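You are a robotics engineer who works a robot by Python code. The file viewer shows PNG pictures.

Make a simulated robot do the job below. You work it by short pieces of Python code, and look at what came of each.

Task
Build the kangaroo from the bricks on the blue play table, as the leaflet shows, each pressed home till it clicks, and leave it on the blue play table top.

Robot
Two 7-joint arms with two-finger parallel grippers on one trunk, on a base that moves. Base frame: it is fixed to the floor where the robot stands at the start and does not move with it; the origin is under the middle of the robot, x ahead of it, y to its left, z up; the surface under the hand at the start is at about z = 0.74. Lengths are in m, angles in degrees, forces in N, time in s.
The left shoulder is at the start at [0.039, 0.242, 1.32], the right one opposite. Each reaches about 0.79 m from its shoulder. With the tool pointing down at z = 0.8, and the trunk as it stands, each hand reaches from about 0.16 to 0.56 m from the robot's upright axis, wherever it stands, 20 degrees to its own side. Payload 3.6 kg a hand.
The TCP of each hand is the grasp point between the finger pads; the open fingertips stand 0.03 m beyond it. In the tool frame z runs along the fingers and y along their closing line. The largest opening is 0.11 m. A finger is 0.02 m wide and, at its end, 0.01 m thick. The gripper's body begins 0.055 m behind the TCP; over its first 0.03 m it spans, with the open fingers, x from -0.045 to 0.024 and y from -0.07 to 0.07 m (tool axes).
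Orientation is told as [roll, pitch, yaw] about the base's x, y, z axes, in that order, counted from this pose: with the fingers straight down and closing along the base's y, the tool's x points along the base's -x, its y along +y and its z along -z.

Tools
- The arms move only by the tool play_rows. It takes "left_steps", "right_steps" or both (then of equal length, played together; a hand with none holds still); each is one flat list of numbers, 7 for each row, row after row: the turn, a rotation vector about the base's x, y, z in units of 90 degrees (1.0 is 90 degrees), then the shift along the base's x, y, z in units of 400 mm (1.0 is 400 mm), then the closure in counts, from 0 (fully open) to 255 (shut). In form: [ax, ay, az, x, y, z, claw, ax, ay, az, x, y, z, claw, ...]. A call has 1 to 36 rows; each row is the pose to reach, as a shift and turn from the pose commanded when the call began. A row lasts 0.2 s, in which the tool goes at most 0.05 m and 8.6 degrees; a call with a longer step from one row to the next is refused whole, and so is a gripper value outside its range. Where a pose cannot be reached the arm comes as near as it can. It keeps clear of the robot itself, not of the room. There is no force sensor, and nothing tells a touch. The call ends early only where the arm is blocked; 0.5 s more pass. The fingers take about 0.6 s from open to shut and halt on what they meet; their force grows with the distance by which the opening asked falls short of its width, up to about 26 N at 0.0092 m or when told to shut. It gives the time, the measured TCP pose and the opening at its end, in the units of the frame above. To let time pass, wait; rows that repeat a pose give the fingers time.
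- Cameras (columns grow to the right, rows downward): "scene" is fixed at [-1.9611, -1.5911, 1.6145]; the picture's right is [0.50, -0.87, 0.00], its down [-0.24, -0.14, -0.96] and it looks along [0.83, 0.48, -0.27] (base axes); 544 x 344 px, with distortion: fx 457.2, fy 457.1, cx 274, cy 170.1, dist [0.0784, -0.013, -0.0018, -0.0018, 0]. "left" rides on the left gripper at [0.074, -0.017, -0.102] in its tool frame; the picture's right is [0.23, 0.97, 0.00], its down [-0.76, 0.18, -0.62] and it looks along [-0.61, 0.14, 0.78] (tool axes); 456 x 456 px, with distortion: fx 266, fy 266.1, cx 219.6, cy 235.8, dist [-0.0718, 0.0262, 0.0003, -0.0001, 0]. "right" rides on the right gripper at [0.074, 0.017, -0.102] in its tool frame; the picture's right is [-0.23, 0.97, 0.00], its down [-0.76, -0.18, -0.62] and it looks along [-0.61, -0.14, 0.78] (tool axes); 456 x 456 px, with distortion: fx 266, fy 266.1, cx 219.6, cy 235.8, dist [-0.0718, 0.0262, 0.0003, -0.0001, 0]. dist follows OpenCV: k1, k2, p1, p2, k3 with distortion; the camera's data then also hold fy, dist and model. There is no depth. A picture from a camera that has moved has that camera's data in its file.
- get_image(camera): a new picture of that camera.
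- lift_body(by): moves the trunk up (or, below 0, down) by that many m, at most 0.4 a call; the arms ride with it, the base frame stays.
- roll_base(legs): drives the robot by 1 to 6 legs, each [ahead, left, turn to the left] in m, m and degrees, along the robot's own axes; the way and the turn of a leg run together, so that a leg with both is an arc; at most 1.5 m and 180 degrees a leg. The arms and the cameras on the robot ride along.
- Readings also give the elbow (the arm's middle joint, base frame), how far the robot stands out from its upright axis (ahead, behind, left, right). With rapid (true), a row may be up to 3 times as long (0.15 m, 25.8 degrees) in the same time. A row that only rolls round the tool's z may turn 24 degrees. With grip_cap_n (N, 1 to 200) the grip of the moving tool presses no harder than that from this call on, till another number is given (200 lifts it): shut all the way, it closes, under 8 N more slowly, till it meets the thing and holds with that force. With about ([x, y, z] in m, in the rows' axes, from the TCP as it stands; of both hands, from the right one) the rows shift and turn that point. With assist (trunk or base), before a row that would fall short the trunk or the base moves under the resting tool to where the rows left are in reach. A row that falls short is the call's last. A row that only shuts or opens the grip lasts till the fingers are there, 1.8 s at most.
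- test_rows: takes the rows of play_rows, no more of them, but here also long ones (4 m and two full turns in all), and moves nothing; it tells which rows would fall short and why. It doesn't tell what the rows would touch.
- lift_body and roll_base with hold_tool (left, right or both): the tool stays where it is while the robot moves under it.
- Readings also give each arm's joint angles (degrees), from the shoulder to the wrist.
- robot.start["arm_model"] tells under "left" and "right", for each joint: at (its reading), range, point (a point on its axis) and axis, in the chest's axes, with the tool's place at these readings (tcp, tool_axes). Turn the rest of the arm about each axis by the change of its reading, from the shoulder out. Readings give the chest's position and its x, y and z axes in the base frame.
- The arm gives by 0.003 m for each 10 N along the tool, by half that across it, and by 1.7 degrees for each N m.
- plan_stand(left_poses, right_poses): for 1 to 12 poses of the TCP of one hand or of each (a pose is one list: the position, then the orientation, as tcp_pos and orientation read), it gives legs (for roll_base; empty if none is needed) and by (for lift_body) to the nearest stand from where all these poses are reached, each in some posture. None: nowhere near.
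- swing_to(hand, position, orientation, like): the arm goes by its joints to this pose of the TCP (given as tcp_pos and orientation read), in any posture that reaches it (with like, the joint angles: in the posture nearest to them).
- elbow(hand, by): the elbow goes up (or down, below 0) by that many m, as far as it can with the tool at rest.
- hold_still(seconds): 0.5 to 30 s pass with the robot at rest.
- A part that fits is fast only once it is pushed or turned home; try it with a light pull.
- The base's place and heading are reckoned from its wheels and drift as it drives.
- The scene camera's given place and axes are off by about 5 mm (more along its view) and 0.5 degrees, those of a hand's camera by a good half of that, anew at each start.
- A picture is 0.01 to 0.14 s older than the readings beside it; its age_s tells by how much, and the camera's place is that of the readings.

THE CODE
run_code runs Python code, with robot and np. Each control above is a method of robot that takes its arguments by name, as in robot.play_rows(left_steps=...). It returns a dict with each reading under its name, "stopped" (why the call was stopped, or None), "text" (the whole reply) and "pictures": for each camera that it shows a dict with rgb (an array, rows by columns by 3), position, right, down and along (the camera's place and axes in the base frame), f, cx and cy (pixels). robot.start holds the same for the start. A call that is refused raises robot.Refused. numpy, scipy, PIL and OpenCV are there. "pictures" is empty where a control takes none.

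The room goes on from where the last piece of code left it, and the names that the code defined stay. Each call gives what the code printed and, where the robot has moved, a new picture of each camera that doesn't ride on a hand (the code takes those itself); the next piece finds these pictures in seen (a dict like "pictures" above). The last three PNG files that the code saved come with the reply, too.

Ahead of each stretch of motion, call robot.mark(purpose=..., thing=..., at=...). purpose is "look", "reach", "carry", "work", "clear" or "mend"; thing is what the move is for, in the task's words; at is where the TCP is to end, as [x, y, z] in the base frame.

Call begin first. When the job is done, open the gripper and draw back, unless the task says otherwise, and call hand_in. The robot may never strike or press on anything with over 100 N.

Request:
begin()

```text
The code runs in /workdir/runs/start0.
clock: 0.0
left_tcp_pos: [0.3431, -0.0593, 1.0773]
left_orientation: [-0.1, 0.0, 0.0]
left_width: 0.1099
left_joint angles: [79.6, 3.2, -86.3, 100.1, 116.4, -116.9, 135.1]
left_elbow: [0.3457, 0.2286, 1.252]
right_tcp_pos: [0.3146, -0.3552, 1.0435]
right_orientation: [0.0, -0.1, 0.0]
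right_width: 0.1098
right_joint angles: [6.2, 47.8, 0.3, 129.4, 162.8, 163.9, 137.8]
right_elbow: [0.0804, -0.4729, 1.1131]
trunk travel left (down, up): [-0.435, 0.329]
robot x, y, heading: [0.0006, -0.0008, -0.1]
stands out: [0.417, 0.27, 0.302, 0.551]
chest position: [0.0196, -0.0, 1.3207]
chest axes: [[0.9985, 0.0, -0.0545], [0.0, 1.0, 0.0002], [0.0545, -0.0002, 0.9985]]
at 0 s; pictures: scene
```

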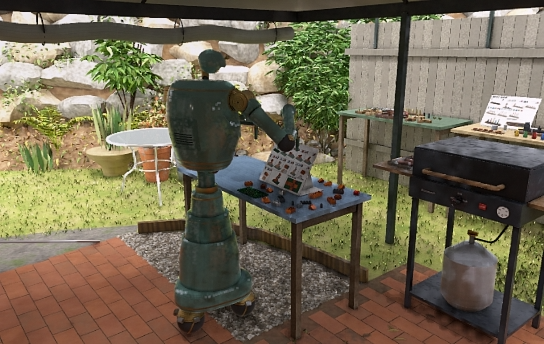

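```python
from PIL import Image
import cv2
print(robot.start.keys())
print(robot.start['text'])
print(robot.start['arm_model'])
P={}
for c in ['left','right','scene']:
    r=robot.get_image(camera=c)
    p=r['pictures'][c]; P[c]=p
    print({k:v for k,v in p.items() if k!='rgb'})
    im=Image.fromarray(p['rgb']); im=im.resize((im.width*2,im.height*2),Image.LANCZOS); im.save(c+'.png')
```

```text
dict_keys(['stopped', 'text', 'clock', 'left_tcp_pos', 'left_orientation', 'left_width', 'left_joint angles', 'left_elbow', 'right_tcp_pos', 'right_orientation', 'right_width', 'right_joint angles', 'right_elbow', 'trunk travel left (down, up)', 'robot x, y, heading', 'stands out', 'chest position', 'chest axes', 'pictures', 'arm_model'])
clock: 0.0
left_tcp_pos: [0.3431, -0.0593, 1.0773]
left_orientation: [-0.1, 0.0, 0.0]
left_width: 0.1099
left_joint angles: [79.6, 3.2, -86.3, 100.1, 116.4, -116.9, 135.1]
left_elbow: [0.3457, 0.2286, 1.252]
right_tcp_pos: [0.3146, -0.3552, 1.0435]
right_orientation: [0.0, -0.1, 0.0]
right_width: 0.1098
right_joint angles: [6.2, 47.8, 0.3, 129.4, 162.8, 163.9, 137.8]
right_elbow: [0.0804, -0.4729, 1.1131]
trunk travel left (down, up): [-0.435, 0.329]
robot x, y, heading: [0.0006, -0.0008, -0.1]
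stands out: [0.417, 0.27, 0.302, 0.551]
chest position: [0.0196, -0.0, 1.3207]
chest axes: [[0.9985, 0.0, -0.0545], [0.0, 1.0, 0.0002], [0.0545, -0.0002, 0.9985]]
{'left': {'at': [79.64, 3.17, -86.32, 100.11, 116.41, -116.94, 135.11], 'range': [[-66.0, 170.0], [-23.0, 147.0], [-147.0, 147.0], [2.0, 144.0], [-164.0, 164.0], [-164.0, 164.0], [-172.0, 172.0]], 'point': [[0.0195, 0.1739, 0.0002], [0.0195, 0.242, 0.0002], [0.1114, 0.2471, -0.0166], [0.3279, 0.2302, -0.0541], [0.3465, 0.1354, -0.0513], [0.3254, -0.0587, -0.0348], [0.3284, -0.0587, -0.0897]], 'axis': [[0.0, -1.0, 0.0002], [0.1794, 0.0002, 0.9838], [-0.9823, -0.0553, 0.1791], [-0.1755, -0.0643, -0.9824], [0.1076, 0.9906, -0.0841], [-0.6375, 0.6137, 0.4658], [-0.0546, 0.0003, 0.9985]], 'slides': [False, False, False, False, False, False, False], 'tcp': [0.3358, -0.0587, -0.2245], 'tool_axes': [[-0.9985, 0.0, -0.0546], [0.0001, 1.0, -0.0003], [0.0546, -0.0003, -0.9985]]}, 'right': {'at': [6.2, 47.79, 0.28, 129.42, 162.77, 163.87, 137.84], 'range': [[-66.0, 170.0], [-23.0, 147.0], [-147.0, 147.0], [2.0, 144.0], [-164.0, 164.0], [-164.0, 164.0], [-172.0, 172.0]], 'point': [[0.0195, -0.1734, 0.0003], [0.0195, -0.2415, 0.0003], [0.0263, -0.3108, -0.0622], [0.0712, -0.4727, -0.2048], [0.1577, -0.4463, -0.1707], [0.299, -0.3547, -0.0708], [0.302, -0.3546, -0.1257]], 'axis': [[0.0, -1.0, 0.0002], [-0.9941, 0.0, -0.1083], [0.0727, -0.7408, -0.6677], [-0.085, -0.6717, 0.736], [0.7214, 0.468, 0.5104], [0.6074, 0.6422, -0.4675], [0.0545, 0.0004, -0.9985]], 'slides': [False, False, False, False, False, False, False], 'tcp': [0.3094, -0.3546, -0.2605], 'tool_axes': [[-0.9985, -0.0003, -0.0545], [-0.0004, 1.0, 0.0003], [0.0545, 0.0004, -0.9985]]}}
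{'position': array([ 0.2697, -0.077 ,  1.1807]), 'right': array([-2.271e-01,  9.739e-01, -2.000e-04]), 'down': array([0.7619, 0.1778, 0.6228]), 'along': array([ 0.6065,  0.1412, -0.7824]), 'f': 266.0, 'cx': 219.6, 'cy': 235.8, 'fy': 266.1, 'dist': array([-0.0718,  0.0262,  0.0003, -0.0001,  0.    ]), 'model': 'radial', 'age_s': 0.031}
{'position': array([ 0.242 , -0.3381,  1.1468]), 'right': array([2.269e-01, 9.739e-01, 2.000e-04]), 'down': array([ 0.7626, -0.1777,  0.622 ]), 'along': array([ 0.6059, -0.141 , -0.783 ]), 'f': 266.0, 'cx': 219.6, 'cy': 235.8, 'fy': 266.1, 'dist': array([-0.0718,  0.0262,  0.0003, -0.0001,  0.    ]), 'model': 'radial', 'age_s': 0.042}
{'position': array([-1.9611, -1.5911,  1.6145]), 'right': array([ 0.4972, -0.8676,  0.    ]), 'down': array([-0.237 , -0.1358, -0.962 ]), 'along': array([ 0.8346,  0.4783, -0.2732]), 'f': 457.2, 'cx': 274.0, 'cy': 170.1, 'fy': 457.1, 'dist': array([ 0.0784, -0.013 , -0.0018, -0.0018,  0.    ]), 'model': 'radial', 'age_s': 0.025}
at 0 s; pictures: left.png, right.png, scene.png
```

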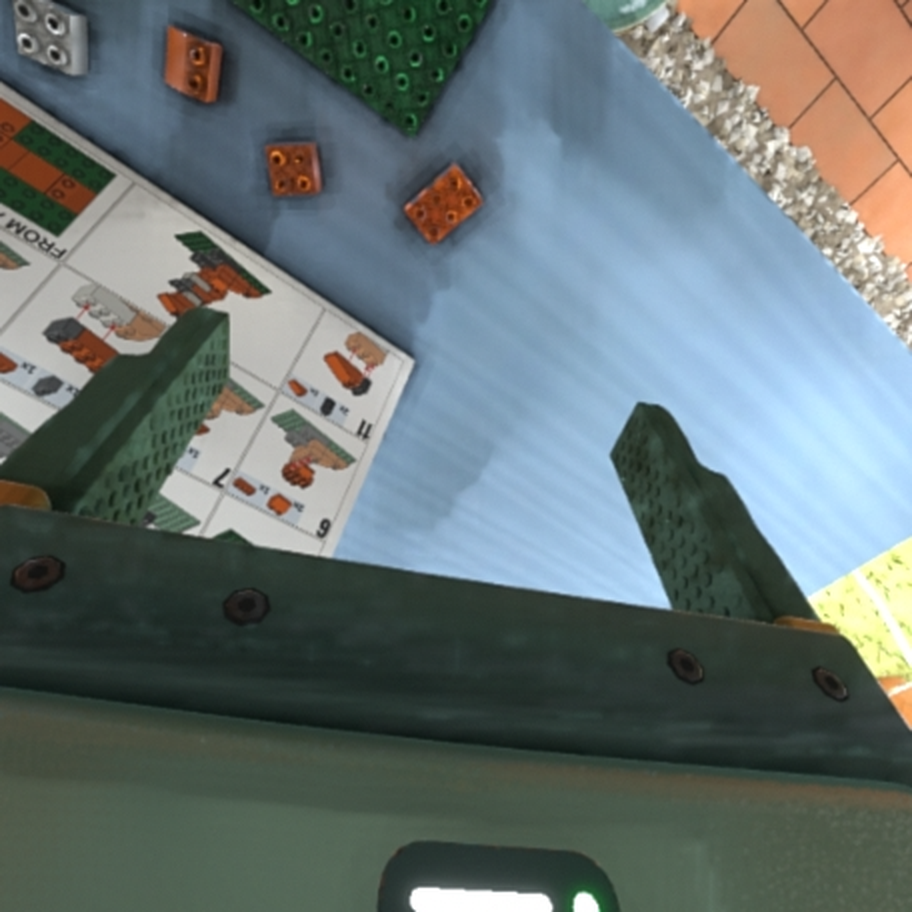

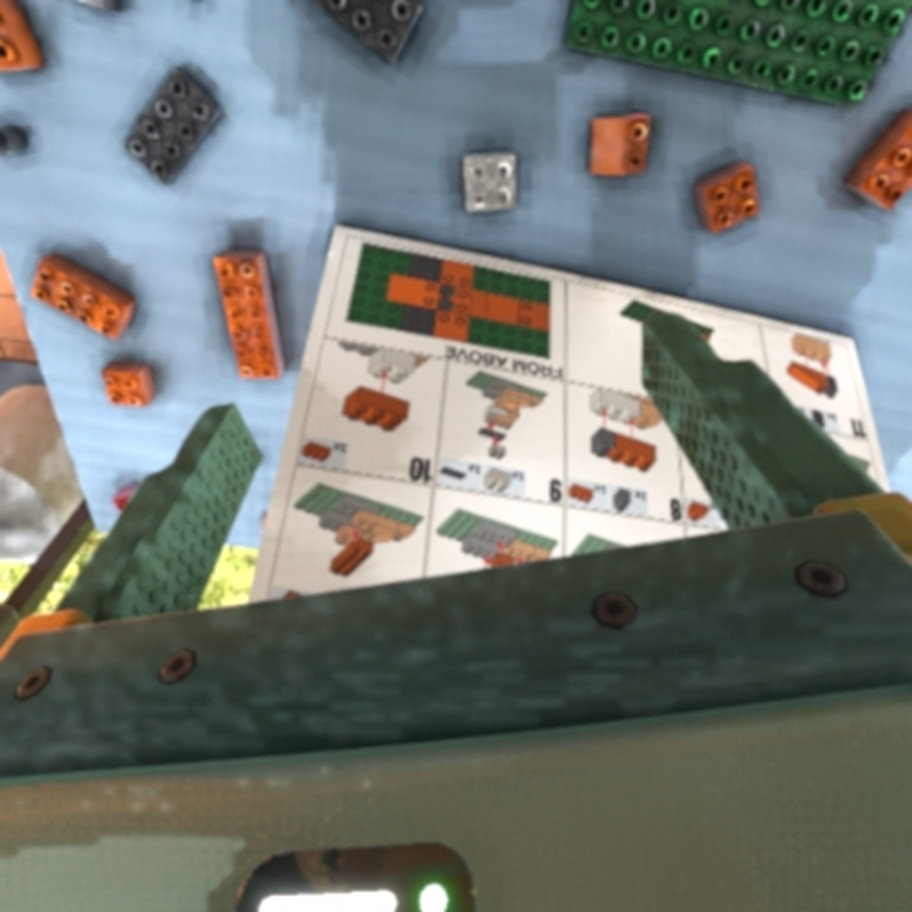

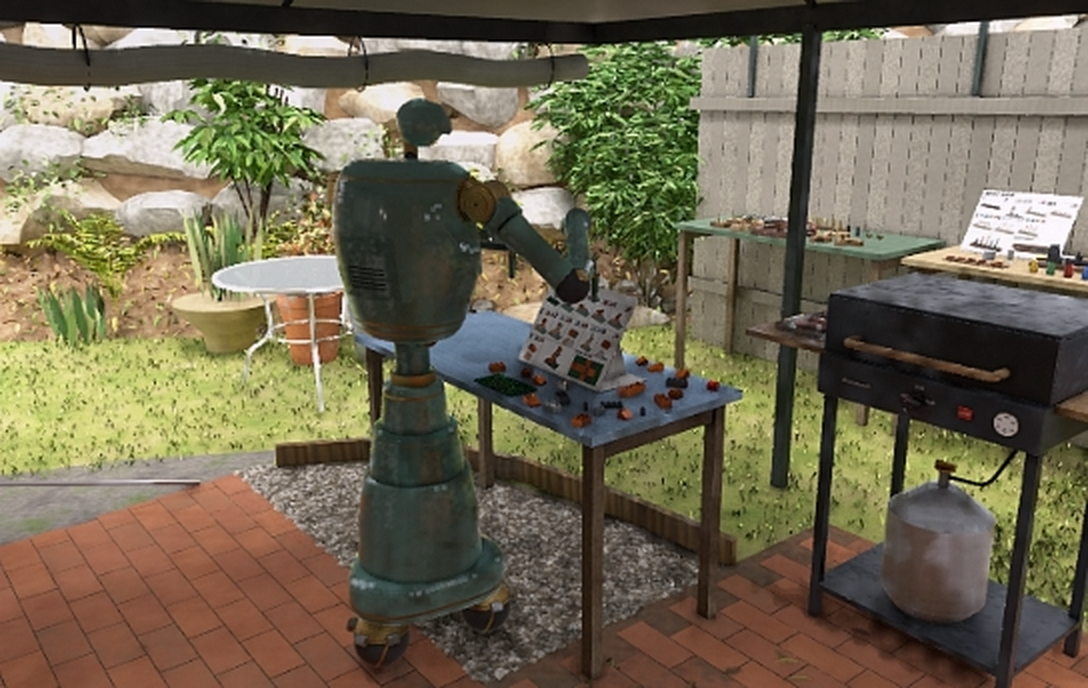

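```python
from scipy.spatial.transform import Rotation as Rot
import pickle, json, time
def K(p): return np.array([[p['f'],0,p['cx']],[0,p['fy'],p['cy']],[0,0,1.]])
def Rc(p): return np.array([p['right'],p['down'],p['along']])
def proj(p,X):
    X=np.asarray(X,float); sh=X.shape[:-1]
    c=(X.reshape(-1,3)-p['position'])@Rc(p).T
    x=c[:,0]/c[:,2]; y=c[:,1]/c[:,2]; r2=x*x+y*y
    k1,k2,p1,p2,k3=p['dist']
    d=1+k1*r2+k2*r2*r2+k3*r2**3
    u=p['f']*(x*d+2*p1*x*y+p2*(r2+2*x*x))+p['cx']
    v=p['fy']*(y*d+p1*(r2+2*y*y)+2*p2*x*y)+p['cy']
    bad=c[:,2]<0.005
    u[bad]=-1e4; v[bad]=-1e4
    return np.stack([u,v],-1).reshape(sh+(2,))
def ray(p,uv):
    uv=np.asarray(uv,float).reshape(-1,1,2)
    n=cv2.undistortPointsIter(uv,K(p),np.array(p['dist']),None,None,(3,50,1e-9)).reshape(-1,2)
    d=np.c_[n,np.ones(len(n))]@Rc(p)
    return d/np.linalg.norm(d,axis=1,keepdims=True)
def onz(p,uv,z):
    d=ray(p,uv); t=(z-p['position'][2])/d[:,2]
    return p['position']+d*t[:,None]
def tri(ps,uvs):
    A=np.zeros((3,3));b=np.zeros(3)
    for p,uv in zip(ps,uvs):
        d=ray(p,uv)[0]; M=np.eye(3)-np.outer(d,d); A+=M;b+=M@p['position']
    X=np.linalg.solve(A,b)
    return X,[np.round(proj(p,X)-uv,1) for p,uv in zip(ps,uvs)]
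def warp(p,o,eu,ev,W,H):
    u,v=np.meshgrid(np.arange(W),np.arange(H))
    X=np.array(o)+u[...,None]*np.array(eu)+v[...,None]*np.array(ev)
    uv=proj(p,X).astype(np.float32)
    return cv2.remap(p['rgb'],uv[...,0],uv[...,1],cv2.INTER_CUBIC)
def ortho(p,x0,x1,y0,y1,z,s=0.0005,grid=0.05):
    # up=+x, left=+y
    W=int((y1-y0)/s);H=int((x1-x0)/s)
    im=warp(p,[x1,y1,z],[0,-s,0],[-s,0,0],W,H).copy()
    if grid:
        for x in np.arange(np.ceil(x0/grid)*grid,x1,grid):
            v=int((x1-x)/s); cv2.line(im,(0,v),(12,v),(255,255,0),1); cv2.putText(im,'%.2f'%x,(14,v+4),0,0.4,(255,255,0),1)
            for y in np.arange(np.ceil(y0/grid)*grid,y1,grid):
                u=int((y1-y)/s); cv2.drawMarker(im,(u,v),(255,255,0),cv2.MARKER_CROSS,6,1)
        for y in np.arange(np.ceil(y0/grid)*grid,y1,grid):
            u=int((y1-y)/s); cv2.putText(im,'%.2f'%y,(u-18,12),0,0.4,(255,255,0),1)
    return im
def save(a,n,k=1):
    im=Image.fromarray(np.ascontiguousarray(a))
    if k!=1: im=im.resize((int(im.width*k),int(im.height*k)),Image.LANCZOS)
    im.save(n+'.png')
P0=dict(P)
save(ortho(P['left'],0.1,0.7,-0.6,0.2,0.75,0.0007),'a')
save(ortho(P['right'],0.1,0.7,-0.8,0.0,0.75,0.0007),'b')
save(P['scene']['rgb'][130:240,220:390],'c',7)
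print(tri([P['left'],P['right']],[(414/2,137/2),(865/2,104/2)]))
print(tri([P['left'],P['right']],[(414/2,360/2),(854/2,336/2)]))
```

```text
(array([ 0.31619435, -0.08466998,  0.75973279]), [array([-0.5,  1.4]), array([ 0.5, -1.8])])
(array([ 0.48390269, -0.05031818,  0.7547502 ]), [array([-0.2,  0.5]), array([ 0. , -0.6])])
at 0 s; pictures: a.png, b.png, c.png
```

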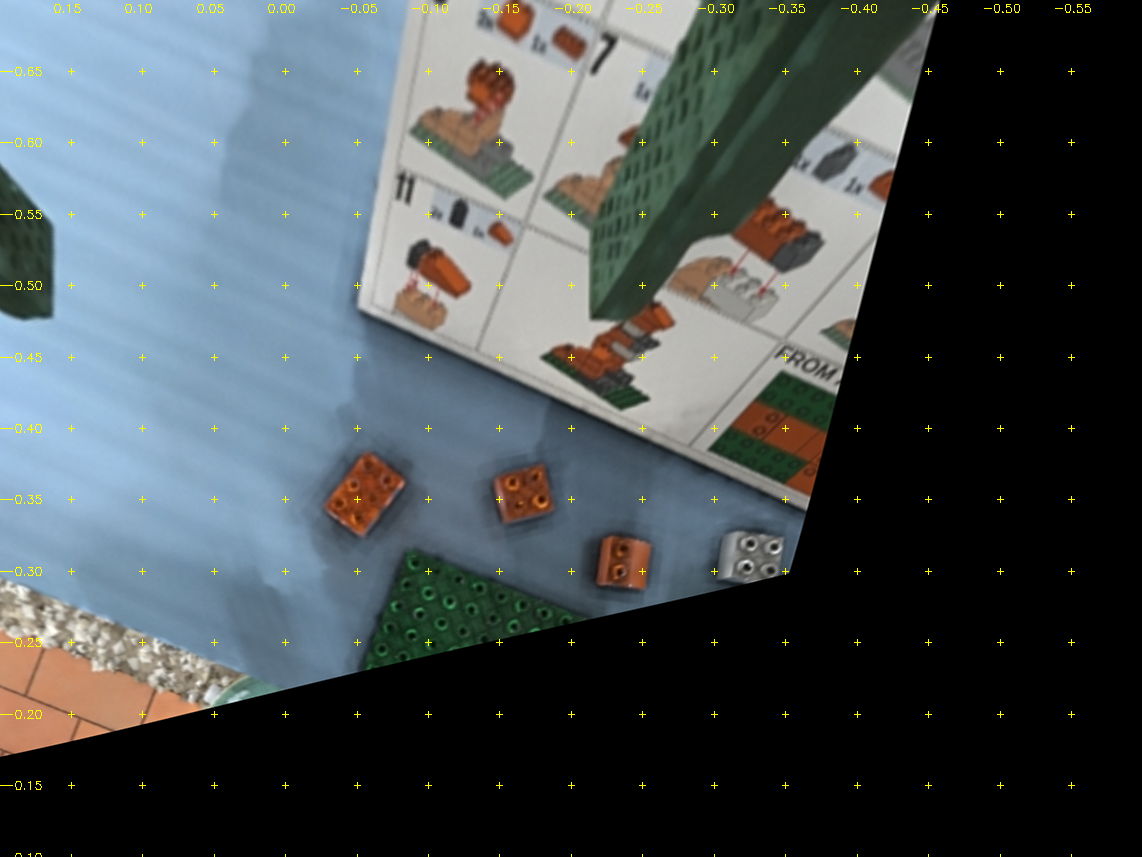

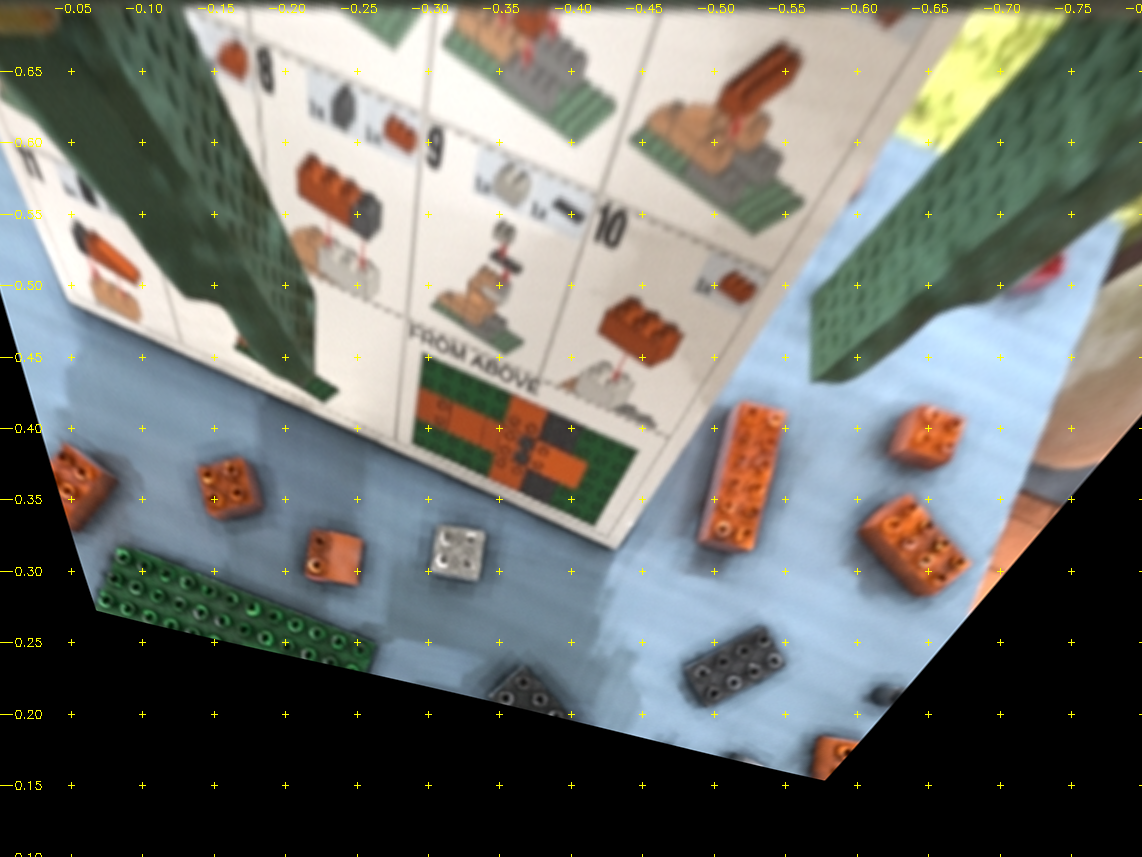

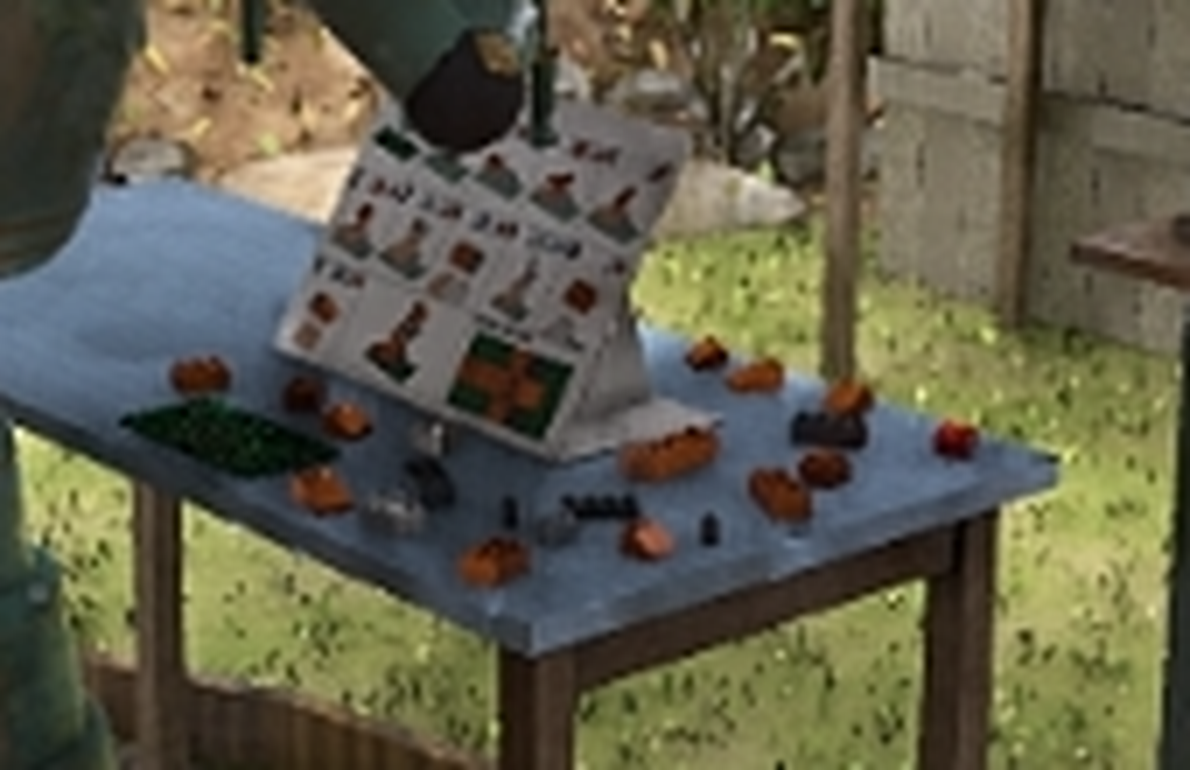

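```python
S=P0['scene']
def sc(u,v): return ((u+.5)/7-.5+220,(v+.5)/7-.5+130)
print(onz(S,[sc(272,347),sc(560,462),sc(530,625),sc(1058,457),sc(180,178),sc(0,385)],0.755))
print(onz(P0['right'],[(338/2,226/2),(854/2,336/2)],0.755))
BL=np.array([0.484,-0.050,0.755]); BR=onz(P0['right'],[(338/2,226/2)],0.755)[0]
eu=(BR-BL); print(np.linalg.norm(eu)); eu/=np.linalg.norm(eu)
back=np.array([-eu[1],eu[0],0]); print(eu,back)
for a in [50,55,60,65,70]:
    up=back*np.cos(np.radians(a))+np.array([0,0,np.sin(np.radians(a))])
    print(a,(proj(S,[BL+up*0.297,BR+up*.297,BL,BR])-[220,130])*7, proj(P0['right'],[BR+up*.15,BR+up*.2])*2)
for nm,uv in dict(a=(705,355),b=(757,377),c=(850,398),d=(828,430),e=(955,440),f=(825,468),g=(780,492),h=(670,455),i=(600,507),j=(710,530),k=(648,540),l=(553,530),m=(510,512),n=(495,565),o=(392,510),p=(322,492),q=(430,480)).items():
    print(nm,onz(S,[sc(*uv)],0.765).round(3))
```

```text
[[ 0.43001779 -0.10535394  0.755     ]
 [ 0.27226105 -0.48073374  0.755     ]
 [-0.05704845 -0.62263418  0.755     ]
 [ 0.48785992 -0.83041117  0.755     ]
 [ 0.92660589  0.32125058  0.755     ]
 [ 0.21290262  0.0425197   0.755     ]]
[[ 0.31631435 -0.42775158  0.755     ]
 [ 0.48491213 -0.05034003  0.755     ]]
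0.4132973913387605
[-0.40572638 -0.91399459  0.        ] [ 0.91399459 -0.40572638  0.        ]
50 [[412.10110914  59.17191872]
 [701.86545503 139.61375163]
 [249.03939575 321.13257507]
 [524.21740642 434.13569066]] [[298.55419276 431.17272379]
 [284.31066679 509.39371227]]
55 [[394.83408615  45.51535569]
 [684.26635738 124.84896118]
 [249.03939575 321.13257507]
 [524.21740642 434.13569066]] [[296.29991303 424.60255329]
 [280.35278091 504.47990574]]
60 [[376.27551929  33.79957643]
 [665.24594868 112.25174844]
 [249.03939575 321.13257507]
 [524.21740642 434.13569066]] [[294.23717312 415.70100547]
 [276.47771255 496.32008049]]
65 [[356.54365452  24.14436304]
 [644.92131713 101.95571233]
 [249.03939575 321.13257507]
 [524.21740642 434.13569066]] [[292.41815695 404.29219002]
 [272.75914961 484.44872421]]
70 [[335.76973438  16.65756408]
 [623.42401115  94.08148155]
 [249.03939575 321.13257507]
 [524.21740642 434.13569066]] [[290.90195542 390.22336329]
 [269.29302284 468.37681579]]
a [[ 0.575 -0.474  0.765]]
b [[ 0.537 -0.541  0.765]]
c [[ 0.522 -0.634  0.765]]
d [[ 0.431 -0.651  0.765]]
e [[ 0.459 -0.752  0.765]]
f [[ 0.339 -0.686  0.765]]
g [[ 0.268 -0.677  0.765]]
h [[ 0.307 -0.564  0.765]]
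i [[ 0.166 -0.569  0.765]]
j [[ 0.161 -0.665  0.765]]
k [[ 0.118 -0.633  0.765]]
l [[ 0.101 -0.561  0.765]]
m [[ 0.121 -0.513  0.765]]
n [[ 0.013 -0.557  0.765]]
o [[ 0.079 -0.432  0.765]]
p [[ 0.088 -0.363  0.765]]
q [[ 0.155 -0.423  0.765]]
at 0 s; pictures: none, as the robot has not moved
```

```python
from scipy.spatial.transform import Slerp
R0=np.diag([-1.,1,-1])
def Rz(a): return Rot.from_euler('z',a,degrees=True).as_matrix()
def Ry(a): return Rot.from_euler('y',a,degrees=True).as_matrix()
def Rx(a): return Rot.from_euler('x',a,degrees=True).as_matrix()
def o2R(o): return Rot.from_euler('xyz',o,degrees=True).as_matrix()@R0
def R2o(R): return Rot.from_matrix(R@R0.T).as_euler('xyz',degrees=True)
def claw(w): return float(np.clip(255*(1-w/0.11),0,255))
last=robot.start
cmd={h:[np.array(last[h+'_tcp_pos'],float),o2R([0,0,0]),0.0] for h in ['left','right']}
CAMT={'left':np.array([0.074,-0.017,-0.102]),'right':np.array([0.074,0.017,-0.102])}
def ang(A,B): return np.degrees(Rot.from_matrix(B@A.T).magnitude())
def dense(h,wps,rnd=0.03):
    pts=[cmd[h]]+[[np.array(w[0],float),w[1],w[2]] for w in wps]
    Pd=[];Qd=[];Cd=[];Vd=[]
    for i,(a,b) in enumerate(zip(pts[:-1],pts[1:])):
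        L=max(np.linalg.norm(b[0]-a[0]),ang(a[1],b[1])/8.6*0.05,1e-4)
        n=max(2,int(L/0.001)); t=np.arange(n)/n
        Pd.append(a[0]+t[:,None]*(b[0]-a[0])); Cd.append(a[2]+t*(b[2]-a[2]))
        Qd.append(Slerp([0,1],Rot.from_matrix([a[1],b[1]]))(t).as_quat())
        w=wps[i]; Vd.append(np.full(n,w[3] if len(w)>3 else 0.04))
    Pd=np.vstack(Pd+[pts[-1][0][None]]);Cd=np.concatenate(Cd+[[pts[-1][2]]]);Qd=np.vstack(Qd+[Rot.from_matrix(pts[-1][1]).as_quat()[None]]);Vd=np.concatenate(Vd+[Vd[-1][-1:]])
    for i in range(1,len(Qd)):
        if Qd[i]@Qd[i-1]<0: Qd[i]*=-1
    k=int(rnd/0.001); N=len(Pd)
    if len(wps)>1 and k>0:
        A=np.c_[Pd,Qd]; B=A.copy()
        for i in range(N):
            m=min(k,i,N-1-i); B[i]=A[i-m:i+m+1].mean(0)
        Pd=B[:,:3];Qd=B[:,3:]/np.linalg.norm(B[:,3:],axis=1,keepdims=True)
    R=Rot.from_quat(Qd)
    ds=np.maximum(np.linalg.norm(np.diff(Pd,axis=0),axis=1),np.degrees((R[1:]*R[:-1].inv()).magnitude())/8.6*0.05)+1e-7
    v=Vd.copy(); v[0]=v[-1]=0.004; acc=0.016
    for i in range(1,N): v[i]=min(v[i],np.sqrt(v[i-1]**2+2*acc*ds[i-1]))
    for i in range(N-2,-1,-1): v[i]=min(v[i],np.sqrt(v[i+1]**2+2*acc*ds[i]))
    T=np.r_[0,np.cumsum(ds/((v[1:]+v[:-1])/2))]
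    return T,Pd,R,Cd
def sample(D,n):
    T,Pd,R,Cd=D; t=np.clip(np.arange(1,n+1)/n*T[-1],0,T[-1])
    p=np.stack([np.interp(t,T,Pd[:,i]) for i in range(3)],1)
    return [[p[i],r,c] for i,(r,c) in enumerate(zip(Slerp(T,R)(t).as_matrix(),np.interp(t,T,Cd)))]
def flat(h,rows):
    p0,Rr,_=cmd[h]; out=[]
    for p,R,c in rows:
        out+=list(Rot.from_matrix(R@Rr.T).as_rotvec()/(np.pi/2))+list((np.array(p)-p0)/0.4)+[float(np.clip(c,0,255))]
    return [float(x) for x in out]
def plan(left=None,right=None,rnd=0.03,nmin=1):
    D={h:dense(h,w,rnd) for h,w in (('left',left),('right',right)) if w}
    n=max(nmin,max(int(np.ceil(d[0][-1])) for d in D.values()))
    return {h:sample(d,n) for h,d in D.items()}
def status(r,hs=('left','right')):
    for h in hs:
        p=np.array(r[h+'_tcp_pos'])
        print(h,'tcp',p,'ori',r[h+'_orientation'],'w',r[h+'_width'],'err mm',((p-cmd[h][0])*1000).round(1),'rot',np.degrees(Rot.from_matrix(o2R(r[h+'_orientation'])@cmd[h][1].T).as_rotvec()).round(1),'q',r[h+'_joint angles'])
    if r['stopped']: print('STOPPED',r['stopped'])
def play(rows,quiet=False,**kw):
    global last
    n=len(next(iter(rows.values())))
    for s in range(0,n,36):
        ch={h:r[s:s+36] for h,r in rows.items()}
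        last=robot.play_rows(**{h+'_steps':flat(h,r) for h,r in ch.items()},**kw)
        for h,r in ch.items(): cmd[h]=[np.array(r[-1][0],float),r[-1][1],r[-1][2]]
        if last['stopped']:
            print(last['text']); status(last,list(rows)); raise RuntimeError('stopped')
    if not quiet: status(last,list(rows))
    return last
def go(left=None,right=None,rnd=0.03,nmin=1,quiet=False,**kw): return play(plan(left,right,rnd,nmin),quiet,**kw)
def test(left=None,right=None,rnd=0.03):
    rows=plan(left,right,rnd); n=len(next(iter(rows.values())))
    idx=np.unique(np.linspace(0,n-1,min(n,36)).round().astype(int))
    r=robot.test_rows(**{h+'_steps':flat(h,[rr[i] for i in idx]) for h,rr in rows.items()}); print(n,'rows:',r['text'])
SH=[]
def shot(h,tag=''):
    r=robot.get_image(camera=h); p=dict(r['pictures'][h]); p['h']=h;p['tag']=tag
    rr=r if h+'_tcp_pos' in r else last
    if h!='scene': p['tcp']=np.array(rr[h+'_tcp_pos']);p['ori']=np.array(rr[h+'_orientation']);p['w']=rr[h+'_width']
    SH.append(p); p['i']=len(SH)-1; return p
a=np.radians(61); lup=back*np.cos(a)+np.array([0,0,np.sin(a)]); ln=np.cross(eu,lup); print(ln)
def readpose(u,v,d,tilt=42):
    R=Rz(-24)@Ry(-tilt)@Rz(-13)@R0
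    cam=BL+eu*u+lup*v+ln*d
    p=cam-R@CAMT['left']
    tips=[p+R@np.array([0,s*0.065,0.03]) for s in (-1,1)]
    print(p.round(3),'tip clearance',[round(float((t-BL)@ln),3) for t in tips],'tip z',[round(t[2],3) for t in tips])
    return [p,R,0]
L1=readpose(0.11,0.22,0.2);L2=readpose(0.31,0.22,0.2);L3=readpose(0.31,0.1,0.2);L4=readpose(0.11,0.1,0.2)
Rs1=[[0.13,-0.50,0.97],Rz(0)@R0,0]
test(left=[L1],right=[Rs1])
test(left=[L1,L2,L3,L4])
print(robot.get_image(camera='left').keys())
```

```text
[-0.79939768  0.35485628  0.48480962]
[ 0.491 -0.174  1.019] tip clearance [0.055, 0.046] tip z [np.float64(0.987), np.float64(1.007)]
[ 0.41  -0.356  1.019] tip clearance [0.055, 0.046] tip z [np.float64(0.987), np.float64(1.007)]
[ 0.357 -0.333  0.914] tip clearance [0.055, 0.046] tip z [np.float64(0.882), np.float64(0.902)]
[ 0.438 -0.15   0.914] tip clearance [0.055, 0.046] tip z [np.float64(0.882), np.float64(0.902)]
11 rows: every row is in reach
23 rows: left hand would fall short: row 12, 13, 14, 15, 16, 17, 18, 19 (row 12: joint 2 at its end (1 is at the shoulder); short by 0.038 m and 0.0 degrees; another posture of the arm reaches the last pose; with assist the robot looks for a place from which the rows are in reach)
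dict_keys(['stopped', 'text', 'taken', 'pictures'])
at 0 s; pictures: scene
```

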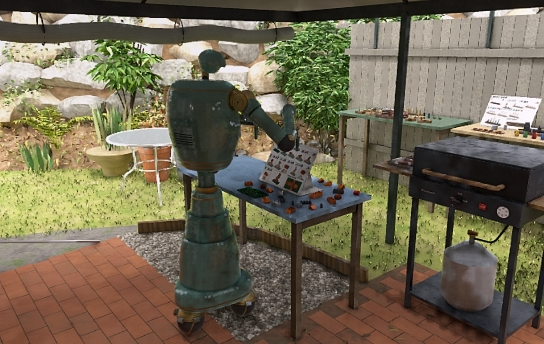

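```python
def readpose(h,u,v,d,tilt=42):
    R=Rz(-24)@Ry(-tilt)@Rz(-13 if h=='left' else 13)@R0
    cam=BL+eu*u+lup*v+ln*d
    p=cam-R@CAMT[h]
    tips=[p+R@np.array([0,s*0.065,0.03]) for s in (-1,1)]
    print(p.round(3),'tip clearance',[round(float((t-BL)@ln),3) for t in tips])
    return [p,R,0]
L1=readpose('left',0.11,0.24,0.2); R1=readpose('right',0.32,0.24,0.2)
test(left=[L1],right=[R1])
robot.mark(purpose='look',thing='leaflet',at=[float(x) for x in L1[0]])
go(left=[L1],right=[R1])
pl=shot('left','leaf top');pr=shot('right','leaf top')
def leaf(p,u0=-0.01,u1=0.43,v0=-0.01,v1=0.31,s=0.00035):
    return warp(p,BL+eu*u0+lup*v1,eu*s,-lup*s,int((u1-u0)/s),int((v1-v0)/s))
save(pl['rgb'][::-1,::-1],'a',2);save(pr['rgb'][::-1,::-1],'b',2)
```

```text
[ 0.5   -0.178  1.037] tip clearance [0.055, 0.046]
[ 0.415 -0.369  1.037] tip clearance [0.046, 0.055]
11 rows: every row is in reach
left tcp [ 0.5006 -0.1777  1.0384] ori [11.6, -40.6, -41.5] w 0.1099 err mm [ 0.9 -0.1  1.5] rot [ 0.1 -0.  -0.1] q [70.9, -10.7, -90.1, 70.8, 52.2, -78.9, 76.6]
right tcp [ 0.4163 -0.3687  1.0376] ori [-11.5, -40.7, -6.4] w 0.1098 err mm [1.7 0.7 0.7] rot [-0.  -0.   0.3] q [2.5, 7.3, 12.5, 130.5, 142.2, 110.2, 144.5]
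at 3 s; pictures: scene, a.png, b.png
```

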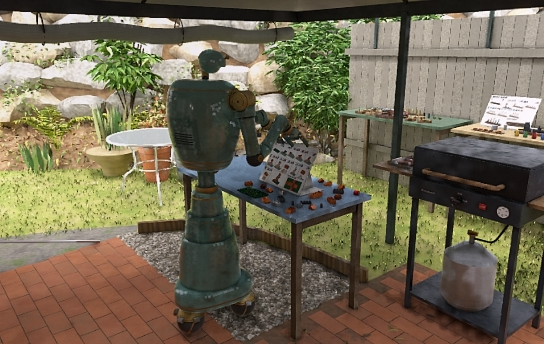

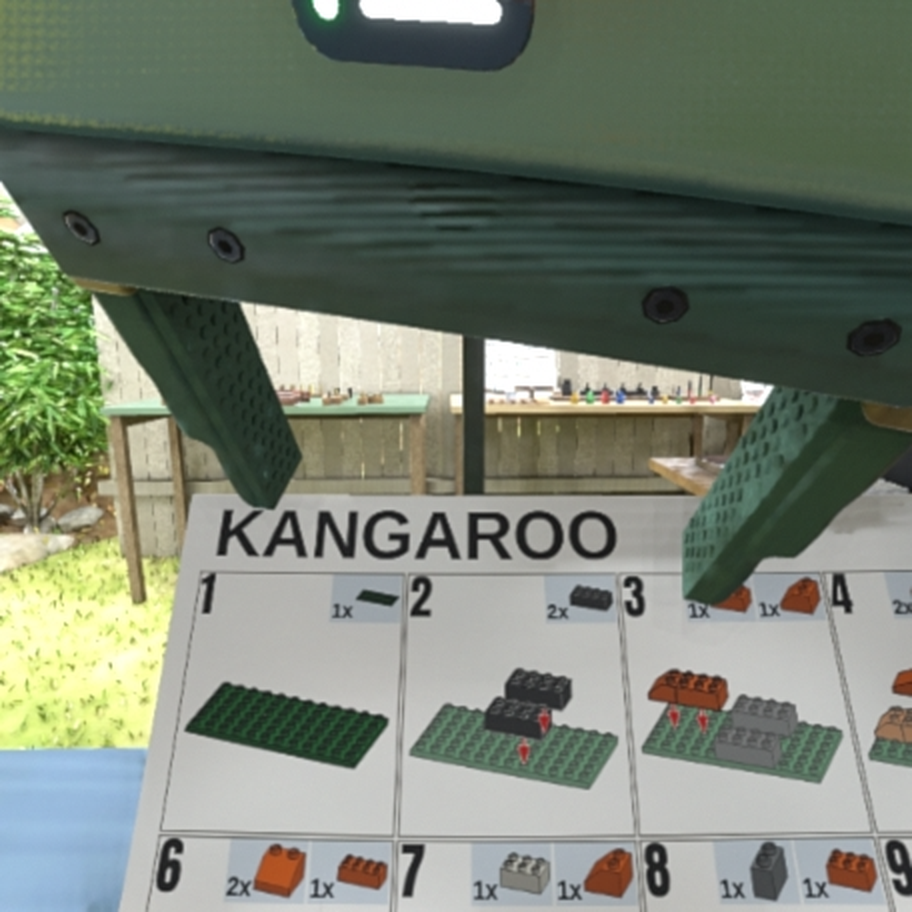

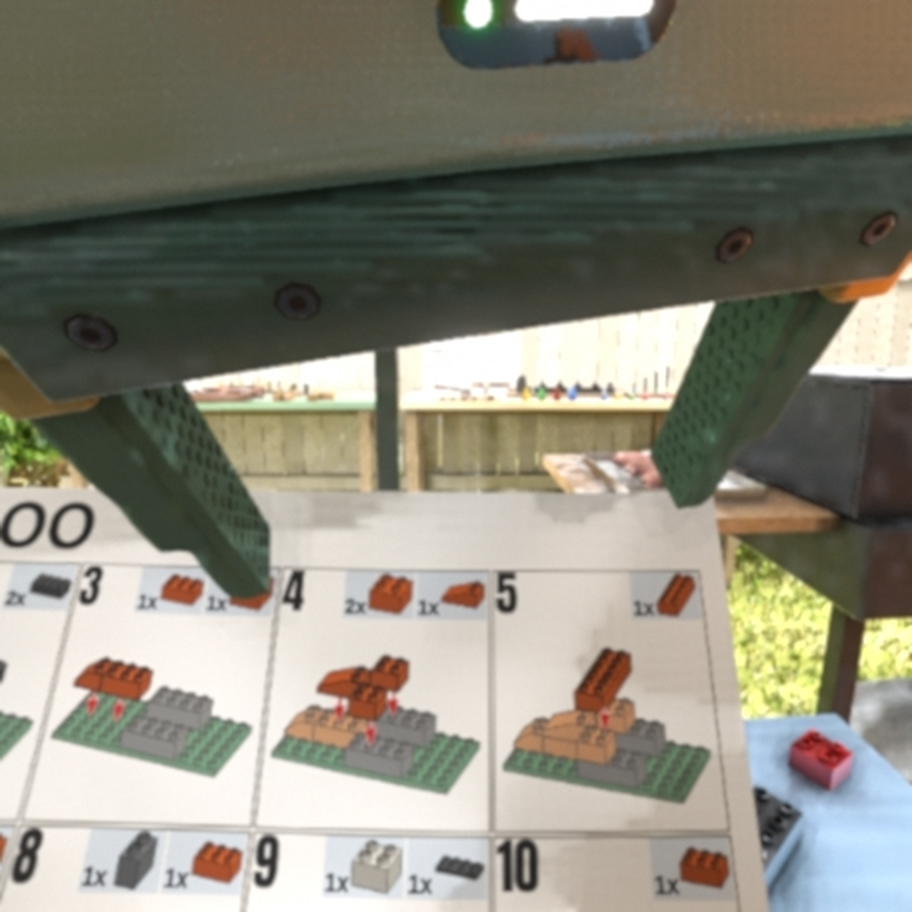

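```python
def shotn(h,tag='',n=6):
    p=shot(h,tag); acc=p['rgb'].astype(np.float32); a0=acc.copy()
    for i in range(n-1):
        q=robot.get_image(camera=h)['pictures'][h]['rgb']; acc+=q
    p['rgb']=np.clip(acc/n+.5,0,255).astype(np.uint8); p['f32']=acc/n
    return p
a1=robot.get_image(camera='left')['pictures']['left']['rgb'].astype(float);a2=robot.get_image(camera='left')['pictures']['left']['rgb'].astype(float)
print('noise',(a1-a2).std())
pl=shotn('left','leaf top',10);pr=shotn('right','leaf top',10)
def fl(u,v): return (455-(u-.5)/2,455-(v-.5)/2)
pts=[]
for a,b in [((622,573),(80,566)),((640,838),(42,826)),((824,572),(279,567)),((871,838),(252,828))]:
    X,e=tri([pl,pr],[fl(*a),fl(*b)]); pts.append(X); print(X.round(4),e,(X-BL)@np.array([eu,lup,ln]).T)
def sharp(a,s=3,k=1.0):
    a=a.astype(np.float32); return np.clip(a+k*(a-cv2.GaussianBlur(a,(0,0),s)),0,255).astype(np.uint8)
save(sharp(leaf(pl,0.0,0.26,0.17,0.285,0.00017),4,1),'a')
save(sharp(leaf(pr,0.16,0.42,0.17,0.285,0.00017),5,1.5),'b')
```

```text
noise 3.8619656210468114
[ 0.5352 -0.2559  0.9817] [array([0. , 0.8]), array([ 0.1, -0.8])] [ 0.16738893  0.26140603 -0.00407162]
[ 0.5016 -0.2422  0.8995] [array([0.3, 2. ]), array([ 0.8, -2.1])] [ 0.1684966   0.17196111 -0.0122411 ]
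[ 0.5025 -0.328   0.9819] [array([0.2, 1.9]), array([ 0.2, -1.9])] [ 0.24657455  0.26133405 -0.00348378]
[ 0.4659 -0.3104  0.9042] [array([1.4, 3.8]), array([ 0.8, -3.7])] [ 0.24529423  0.17372143 -0.00560332]
at 3 s; pictures: a.png, b.png
```

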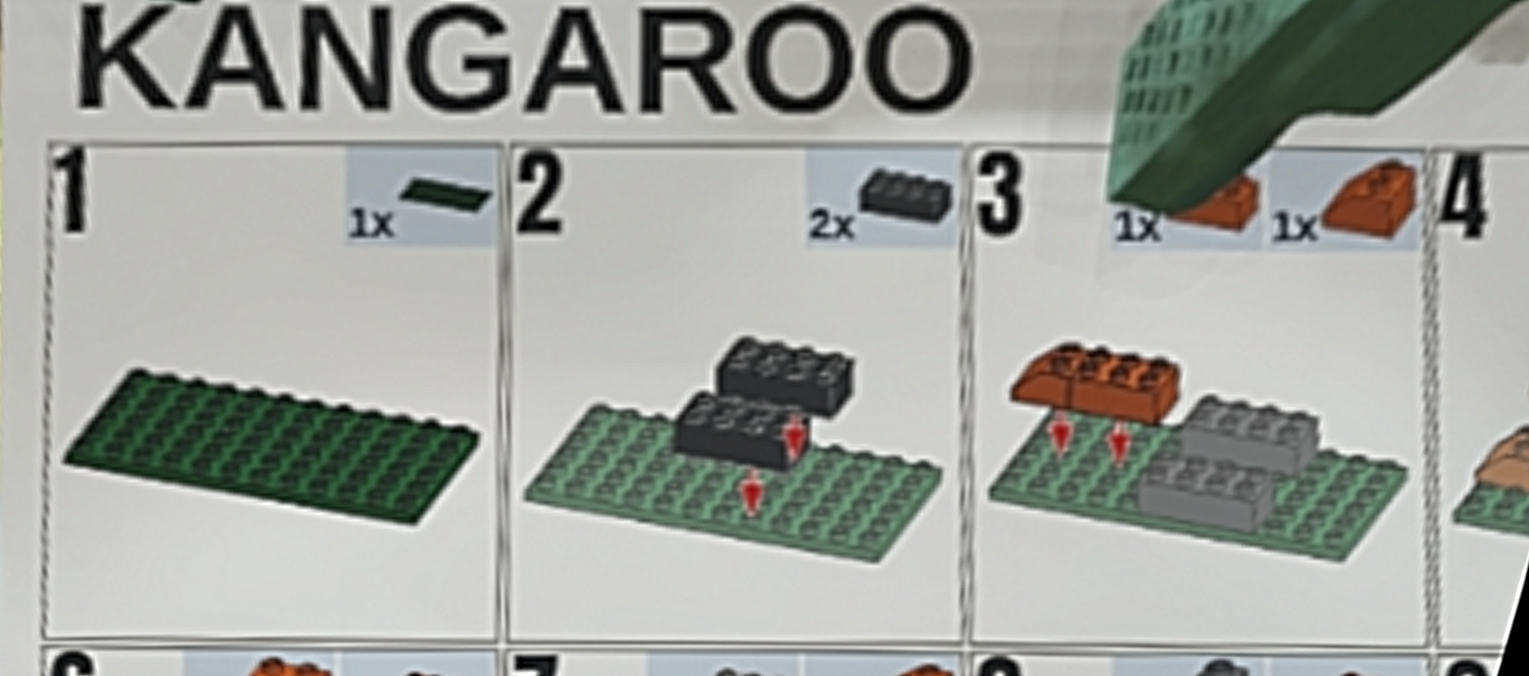

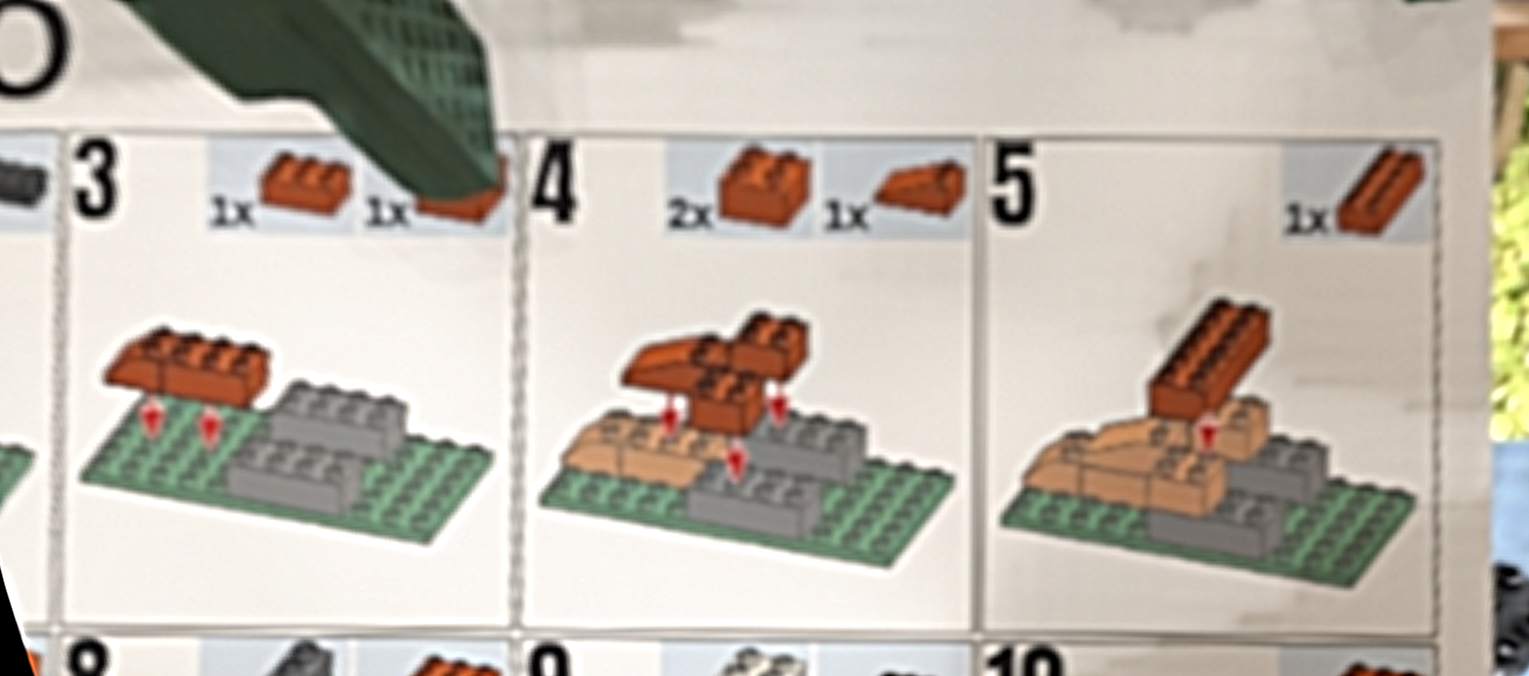

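```python
top=(pl,pr)
L2=readpose('left',0.115,0.155,0.175); R2=readpose('right',0.315,0.155,0.175)
L3=readpose('left',0.115,0.085,0.175); R3=readpose('right',0.315,0.085,0.175)
test(left=[L2,L3],right=[R2,R3])
robot.mark(purpose='look',thing='leaflet',at=[float(x) for x in L2[0]])
go(left=[L2],right=[R2])
pl=shotn('left','leaf mid',10);pr=shotn('right','leaf mid',10); mid=(pl,pr)
save(sharp(leaf(pl,0.0,0.26,0.075,0.19,0.00017),4,1),'a')
save(sharp(leaf(pr,0.16,0.42,0.075,0.19,0.00017),5,1.5),'b')
```

```text
[ 0.48  -0.174  0.95 ] tip clearance [0.03, 0.021]
[ 0.399 -0.357  0.95 ] tip clearance [0.021, 0.03]
[ 0.449 -0.161  0.889] tip clearance [0.03, 0.021]
[ 0.368 -0.343  0.889] tip clearance [0.021, 0.03]
6 rows: every row is in reach
left tcp [ 0.4798 -0.1744  0.95  ] ori [11.5, -40.7, -41.4] w 0.1099 err mm [-0.2 -0.1 -0.4] rot [ 0.  -0.  -0.1] q [62.2, -11.7, -96.0, 64.8, 40.6, -70.0, 78.5]
right tcp [ 0.3992 -0.3571  0.9495] ori [-11.5, -40.7, -6.3] w 0.1098 err mm [ 0.3 -0.2 -0.9] rot [-0.  -0.   0.4] q [-6.3, -3.7, 15.2, 122.7, 149.0, 84.3, 150.2]
at 5 s; pictures: scene, a.png, b.png
```

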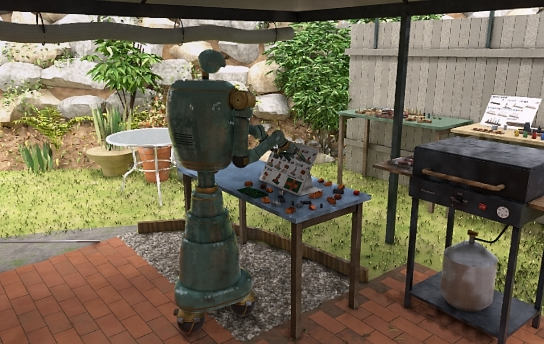

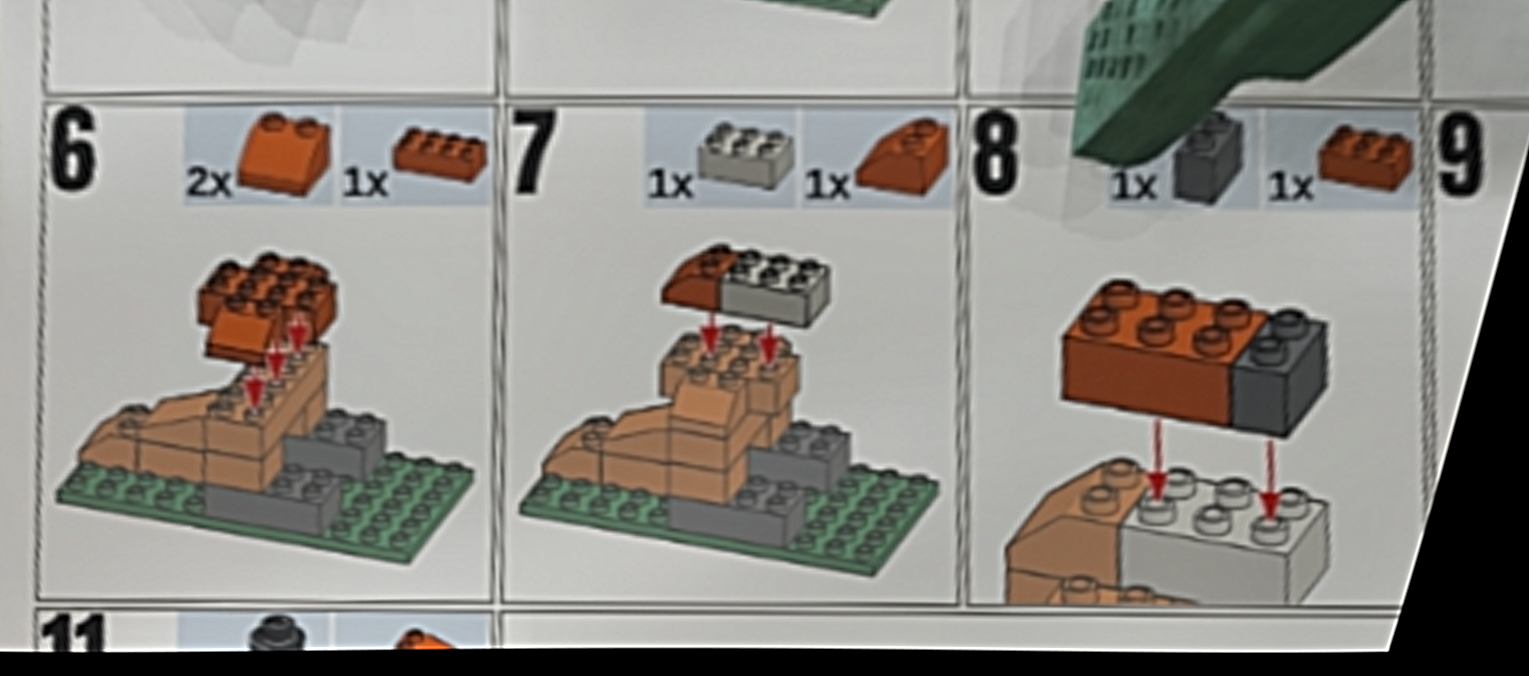

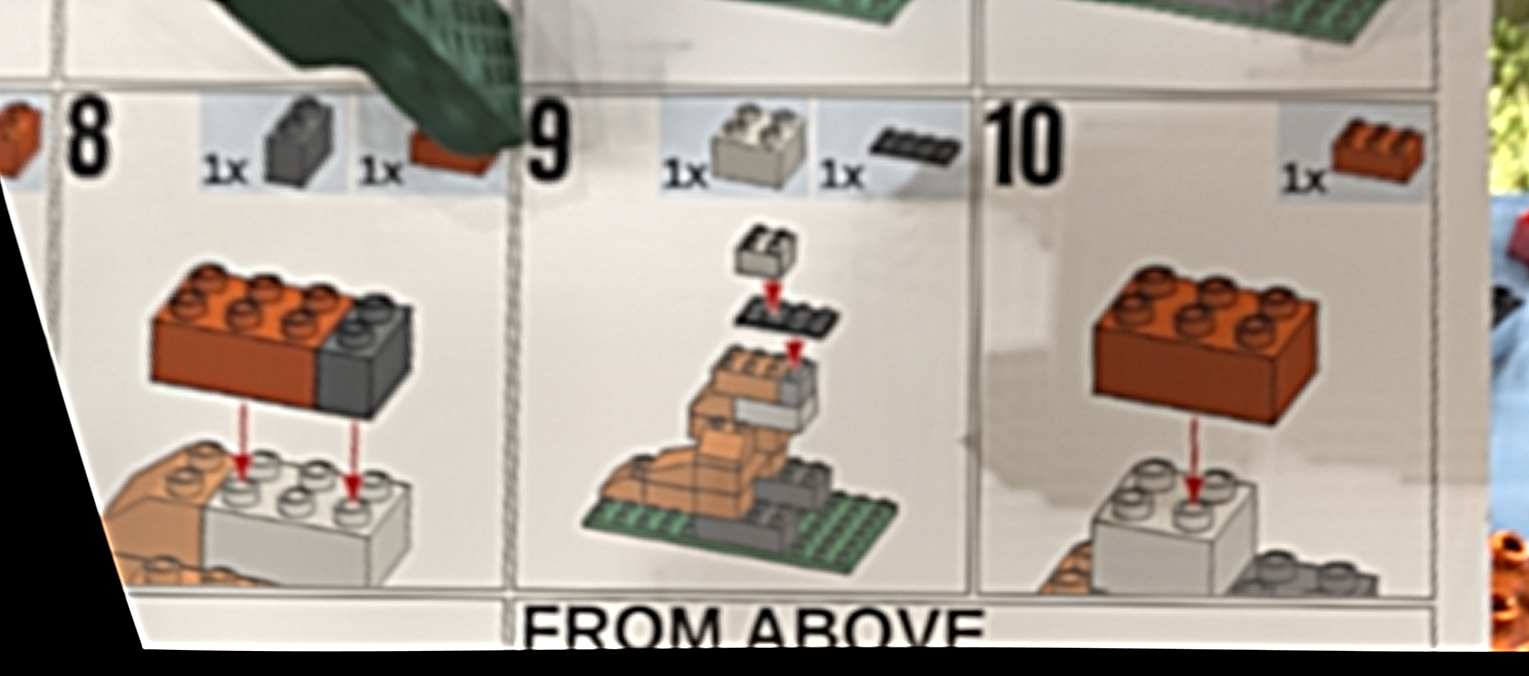

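```python
L3=readpose('left',0.125,0.075,0.175); R3=readpose('right',0.315,0.075,0.175)
robot.mark(purpose='look',thing='leaflet',at=[float(x) for x in L3[0]])
go(left=[L3],right=[R3])
pl=shotn('left','leaf bot',10);pr=shotn('right','leaf bot',10); bot=(pl,pr)
save(sharp(leaf(pl,0.0,0.26,-0.01,0.1,0.00017),4,1),'a')
save(sharp(leaf(pr,0.16,0.42,-0.01,0.1,0.00017),5,1.5),'b')
```

```text
[ 0.44  -0.168  0.88 ] tip clearance [0.03, 0.021]
[ 0.363 -0.341  0.88 ] tip clearance [0.021, 0.03]
left tcp [ 0.4404 -0.1662  0.8814] ori [11.6, -40.7, -41.4] w 0.1099 err mm [-0.1  1.5  1. ] rot [ 0.1 -0.1 -0. ] q [54.9, -12.1, -102.5, 61.8, 30.8, -65.6, 85.3]
right tcp [ 0.3635 -0.3414  0.8815] ori [-11.5, -40.7, -6.4] w 0.1098 err mm [ 0.  -0.2  1.1] rot [-0.  -0.   0.3] q [-15.9, -4.0, 12.0, 116.3, 153.3, 65.5, 162.5]
at 6 s; pictures: scene, a.png, b.png
```

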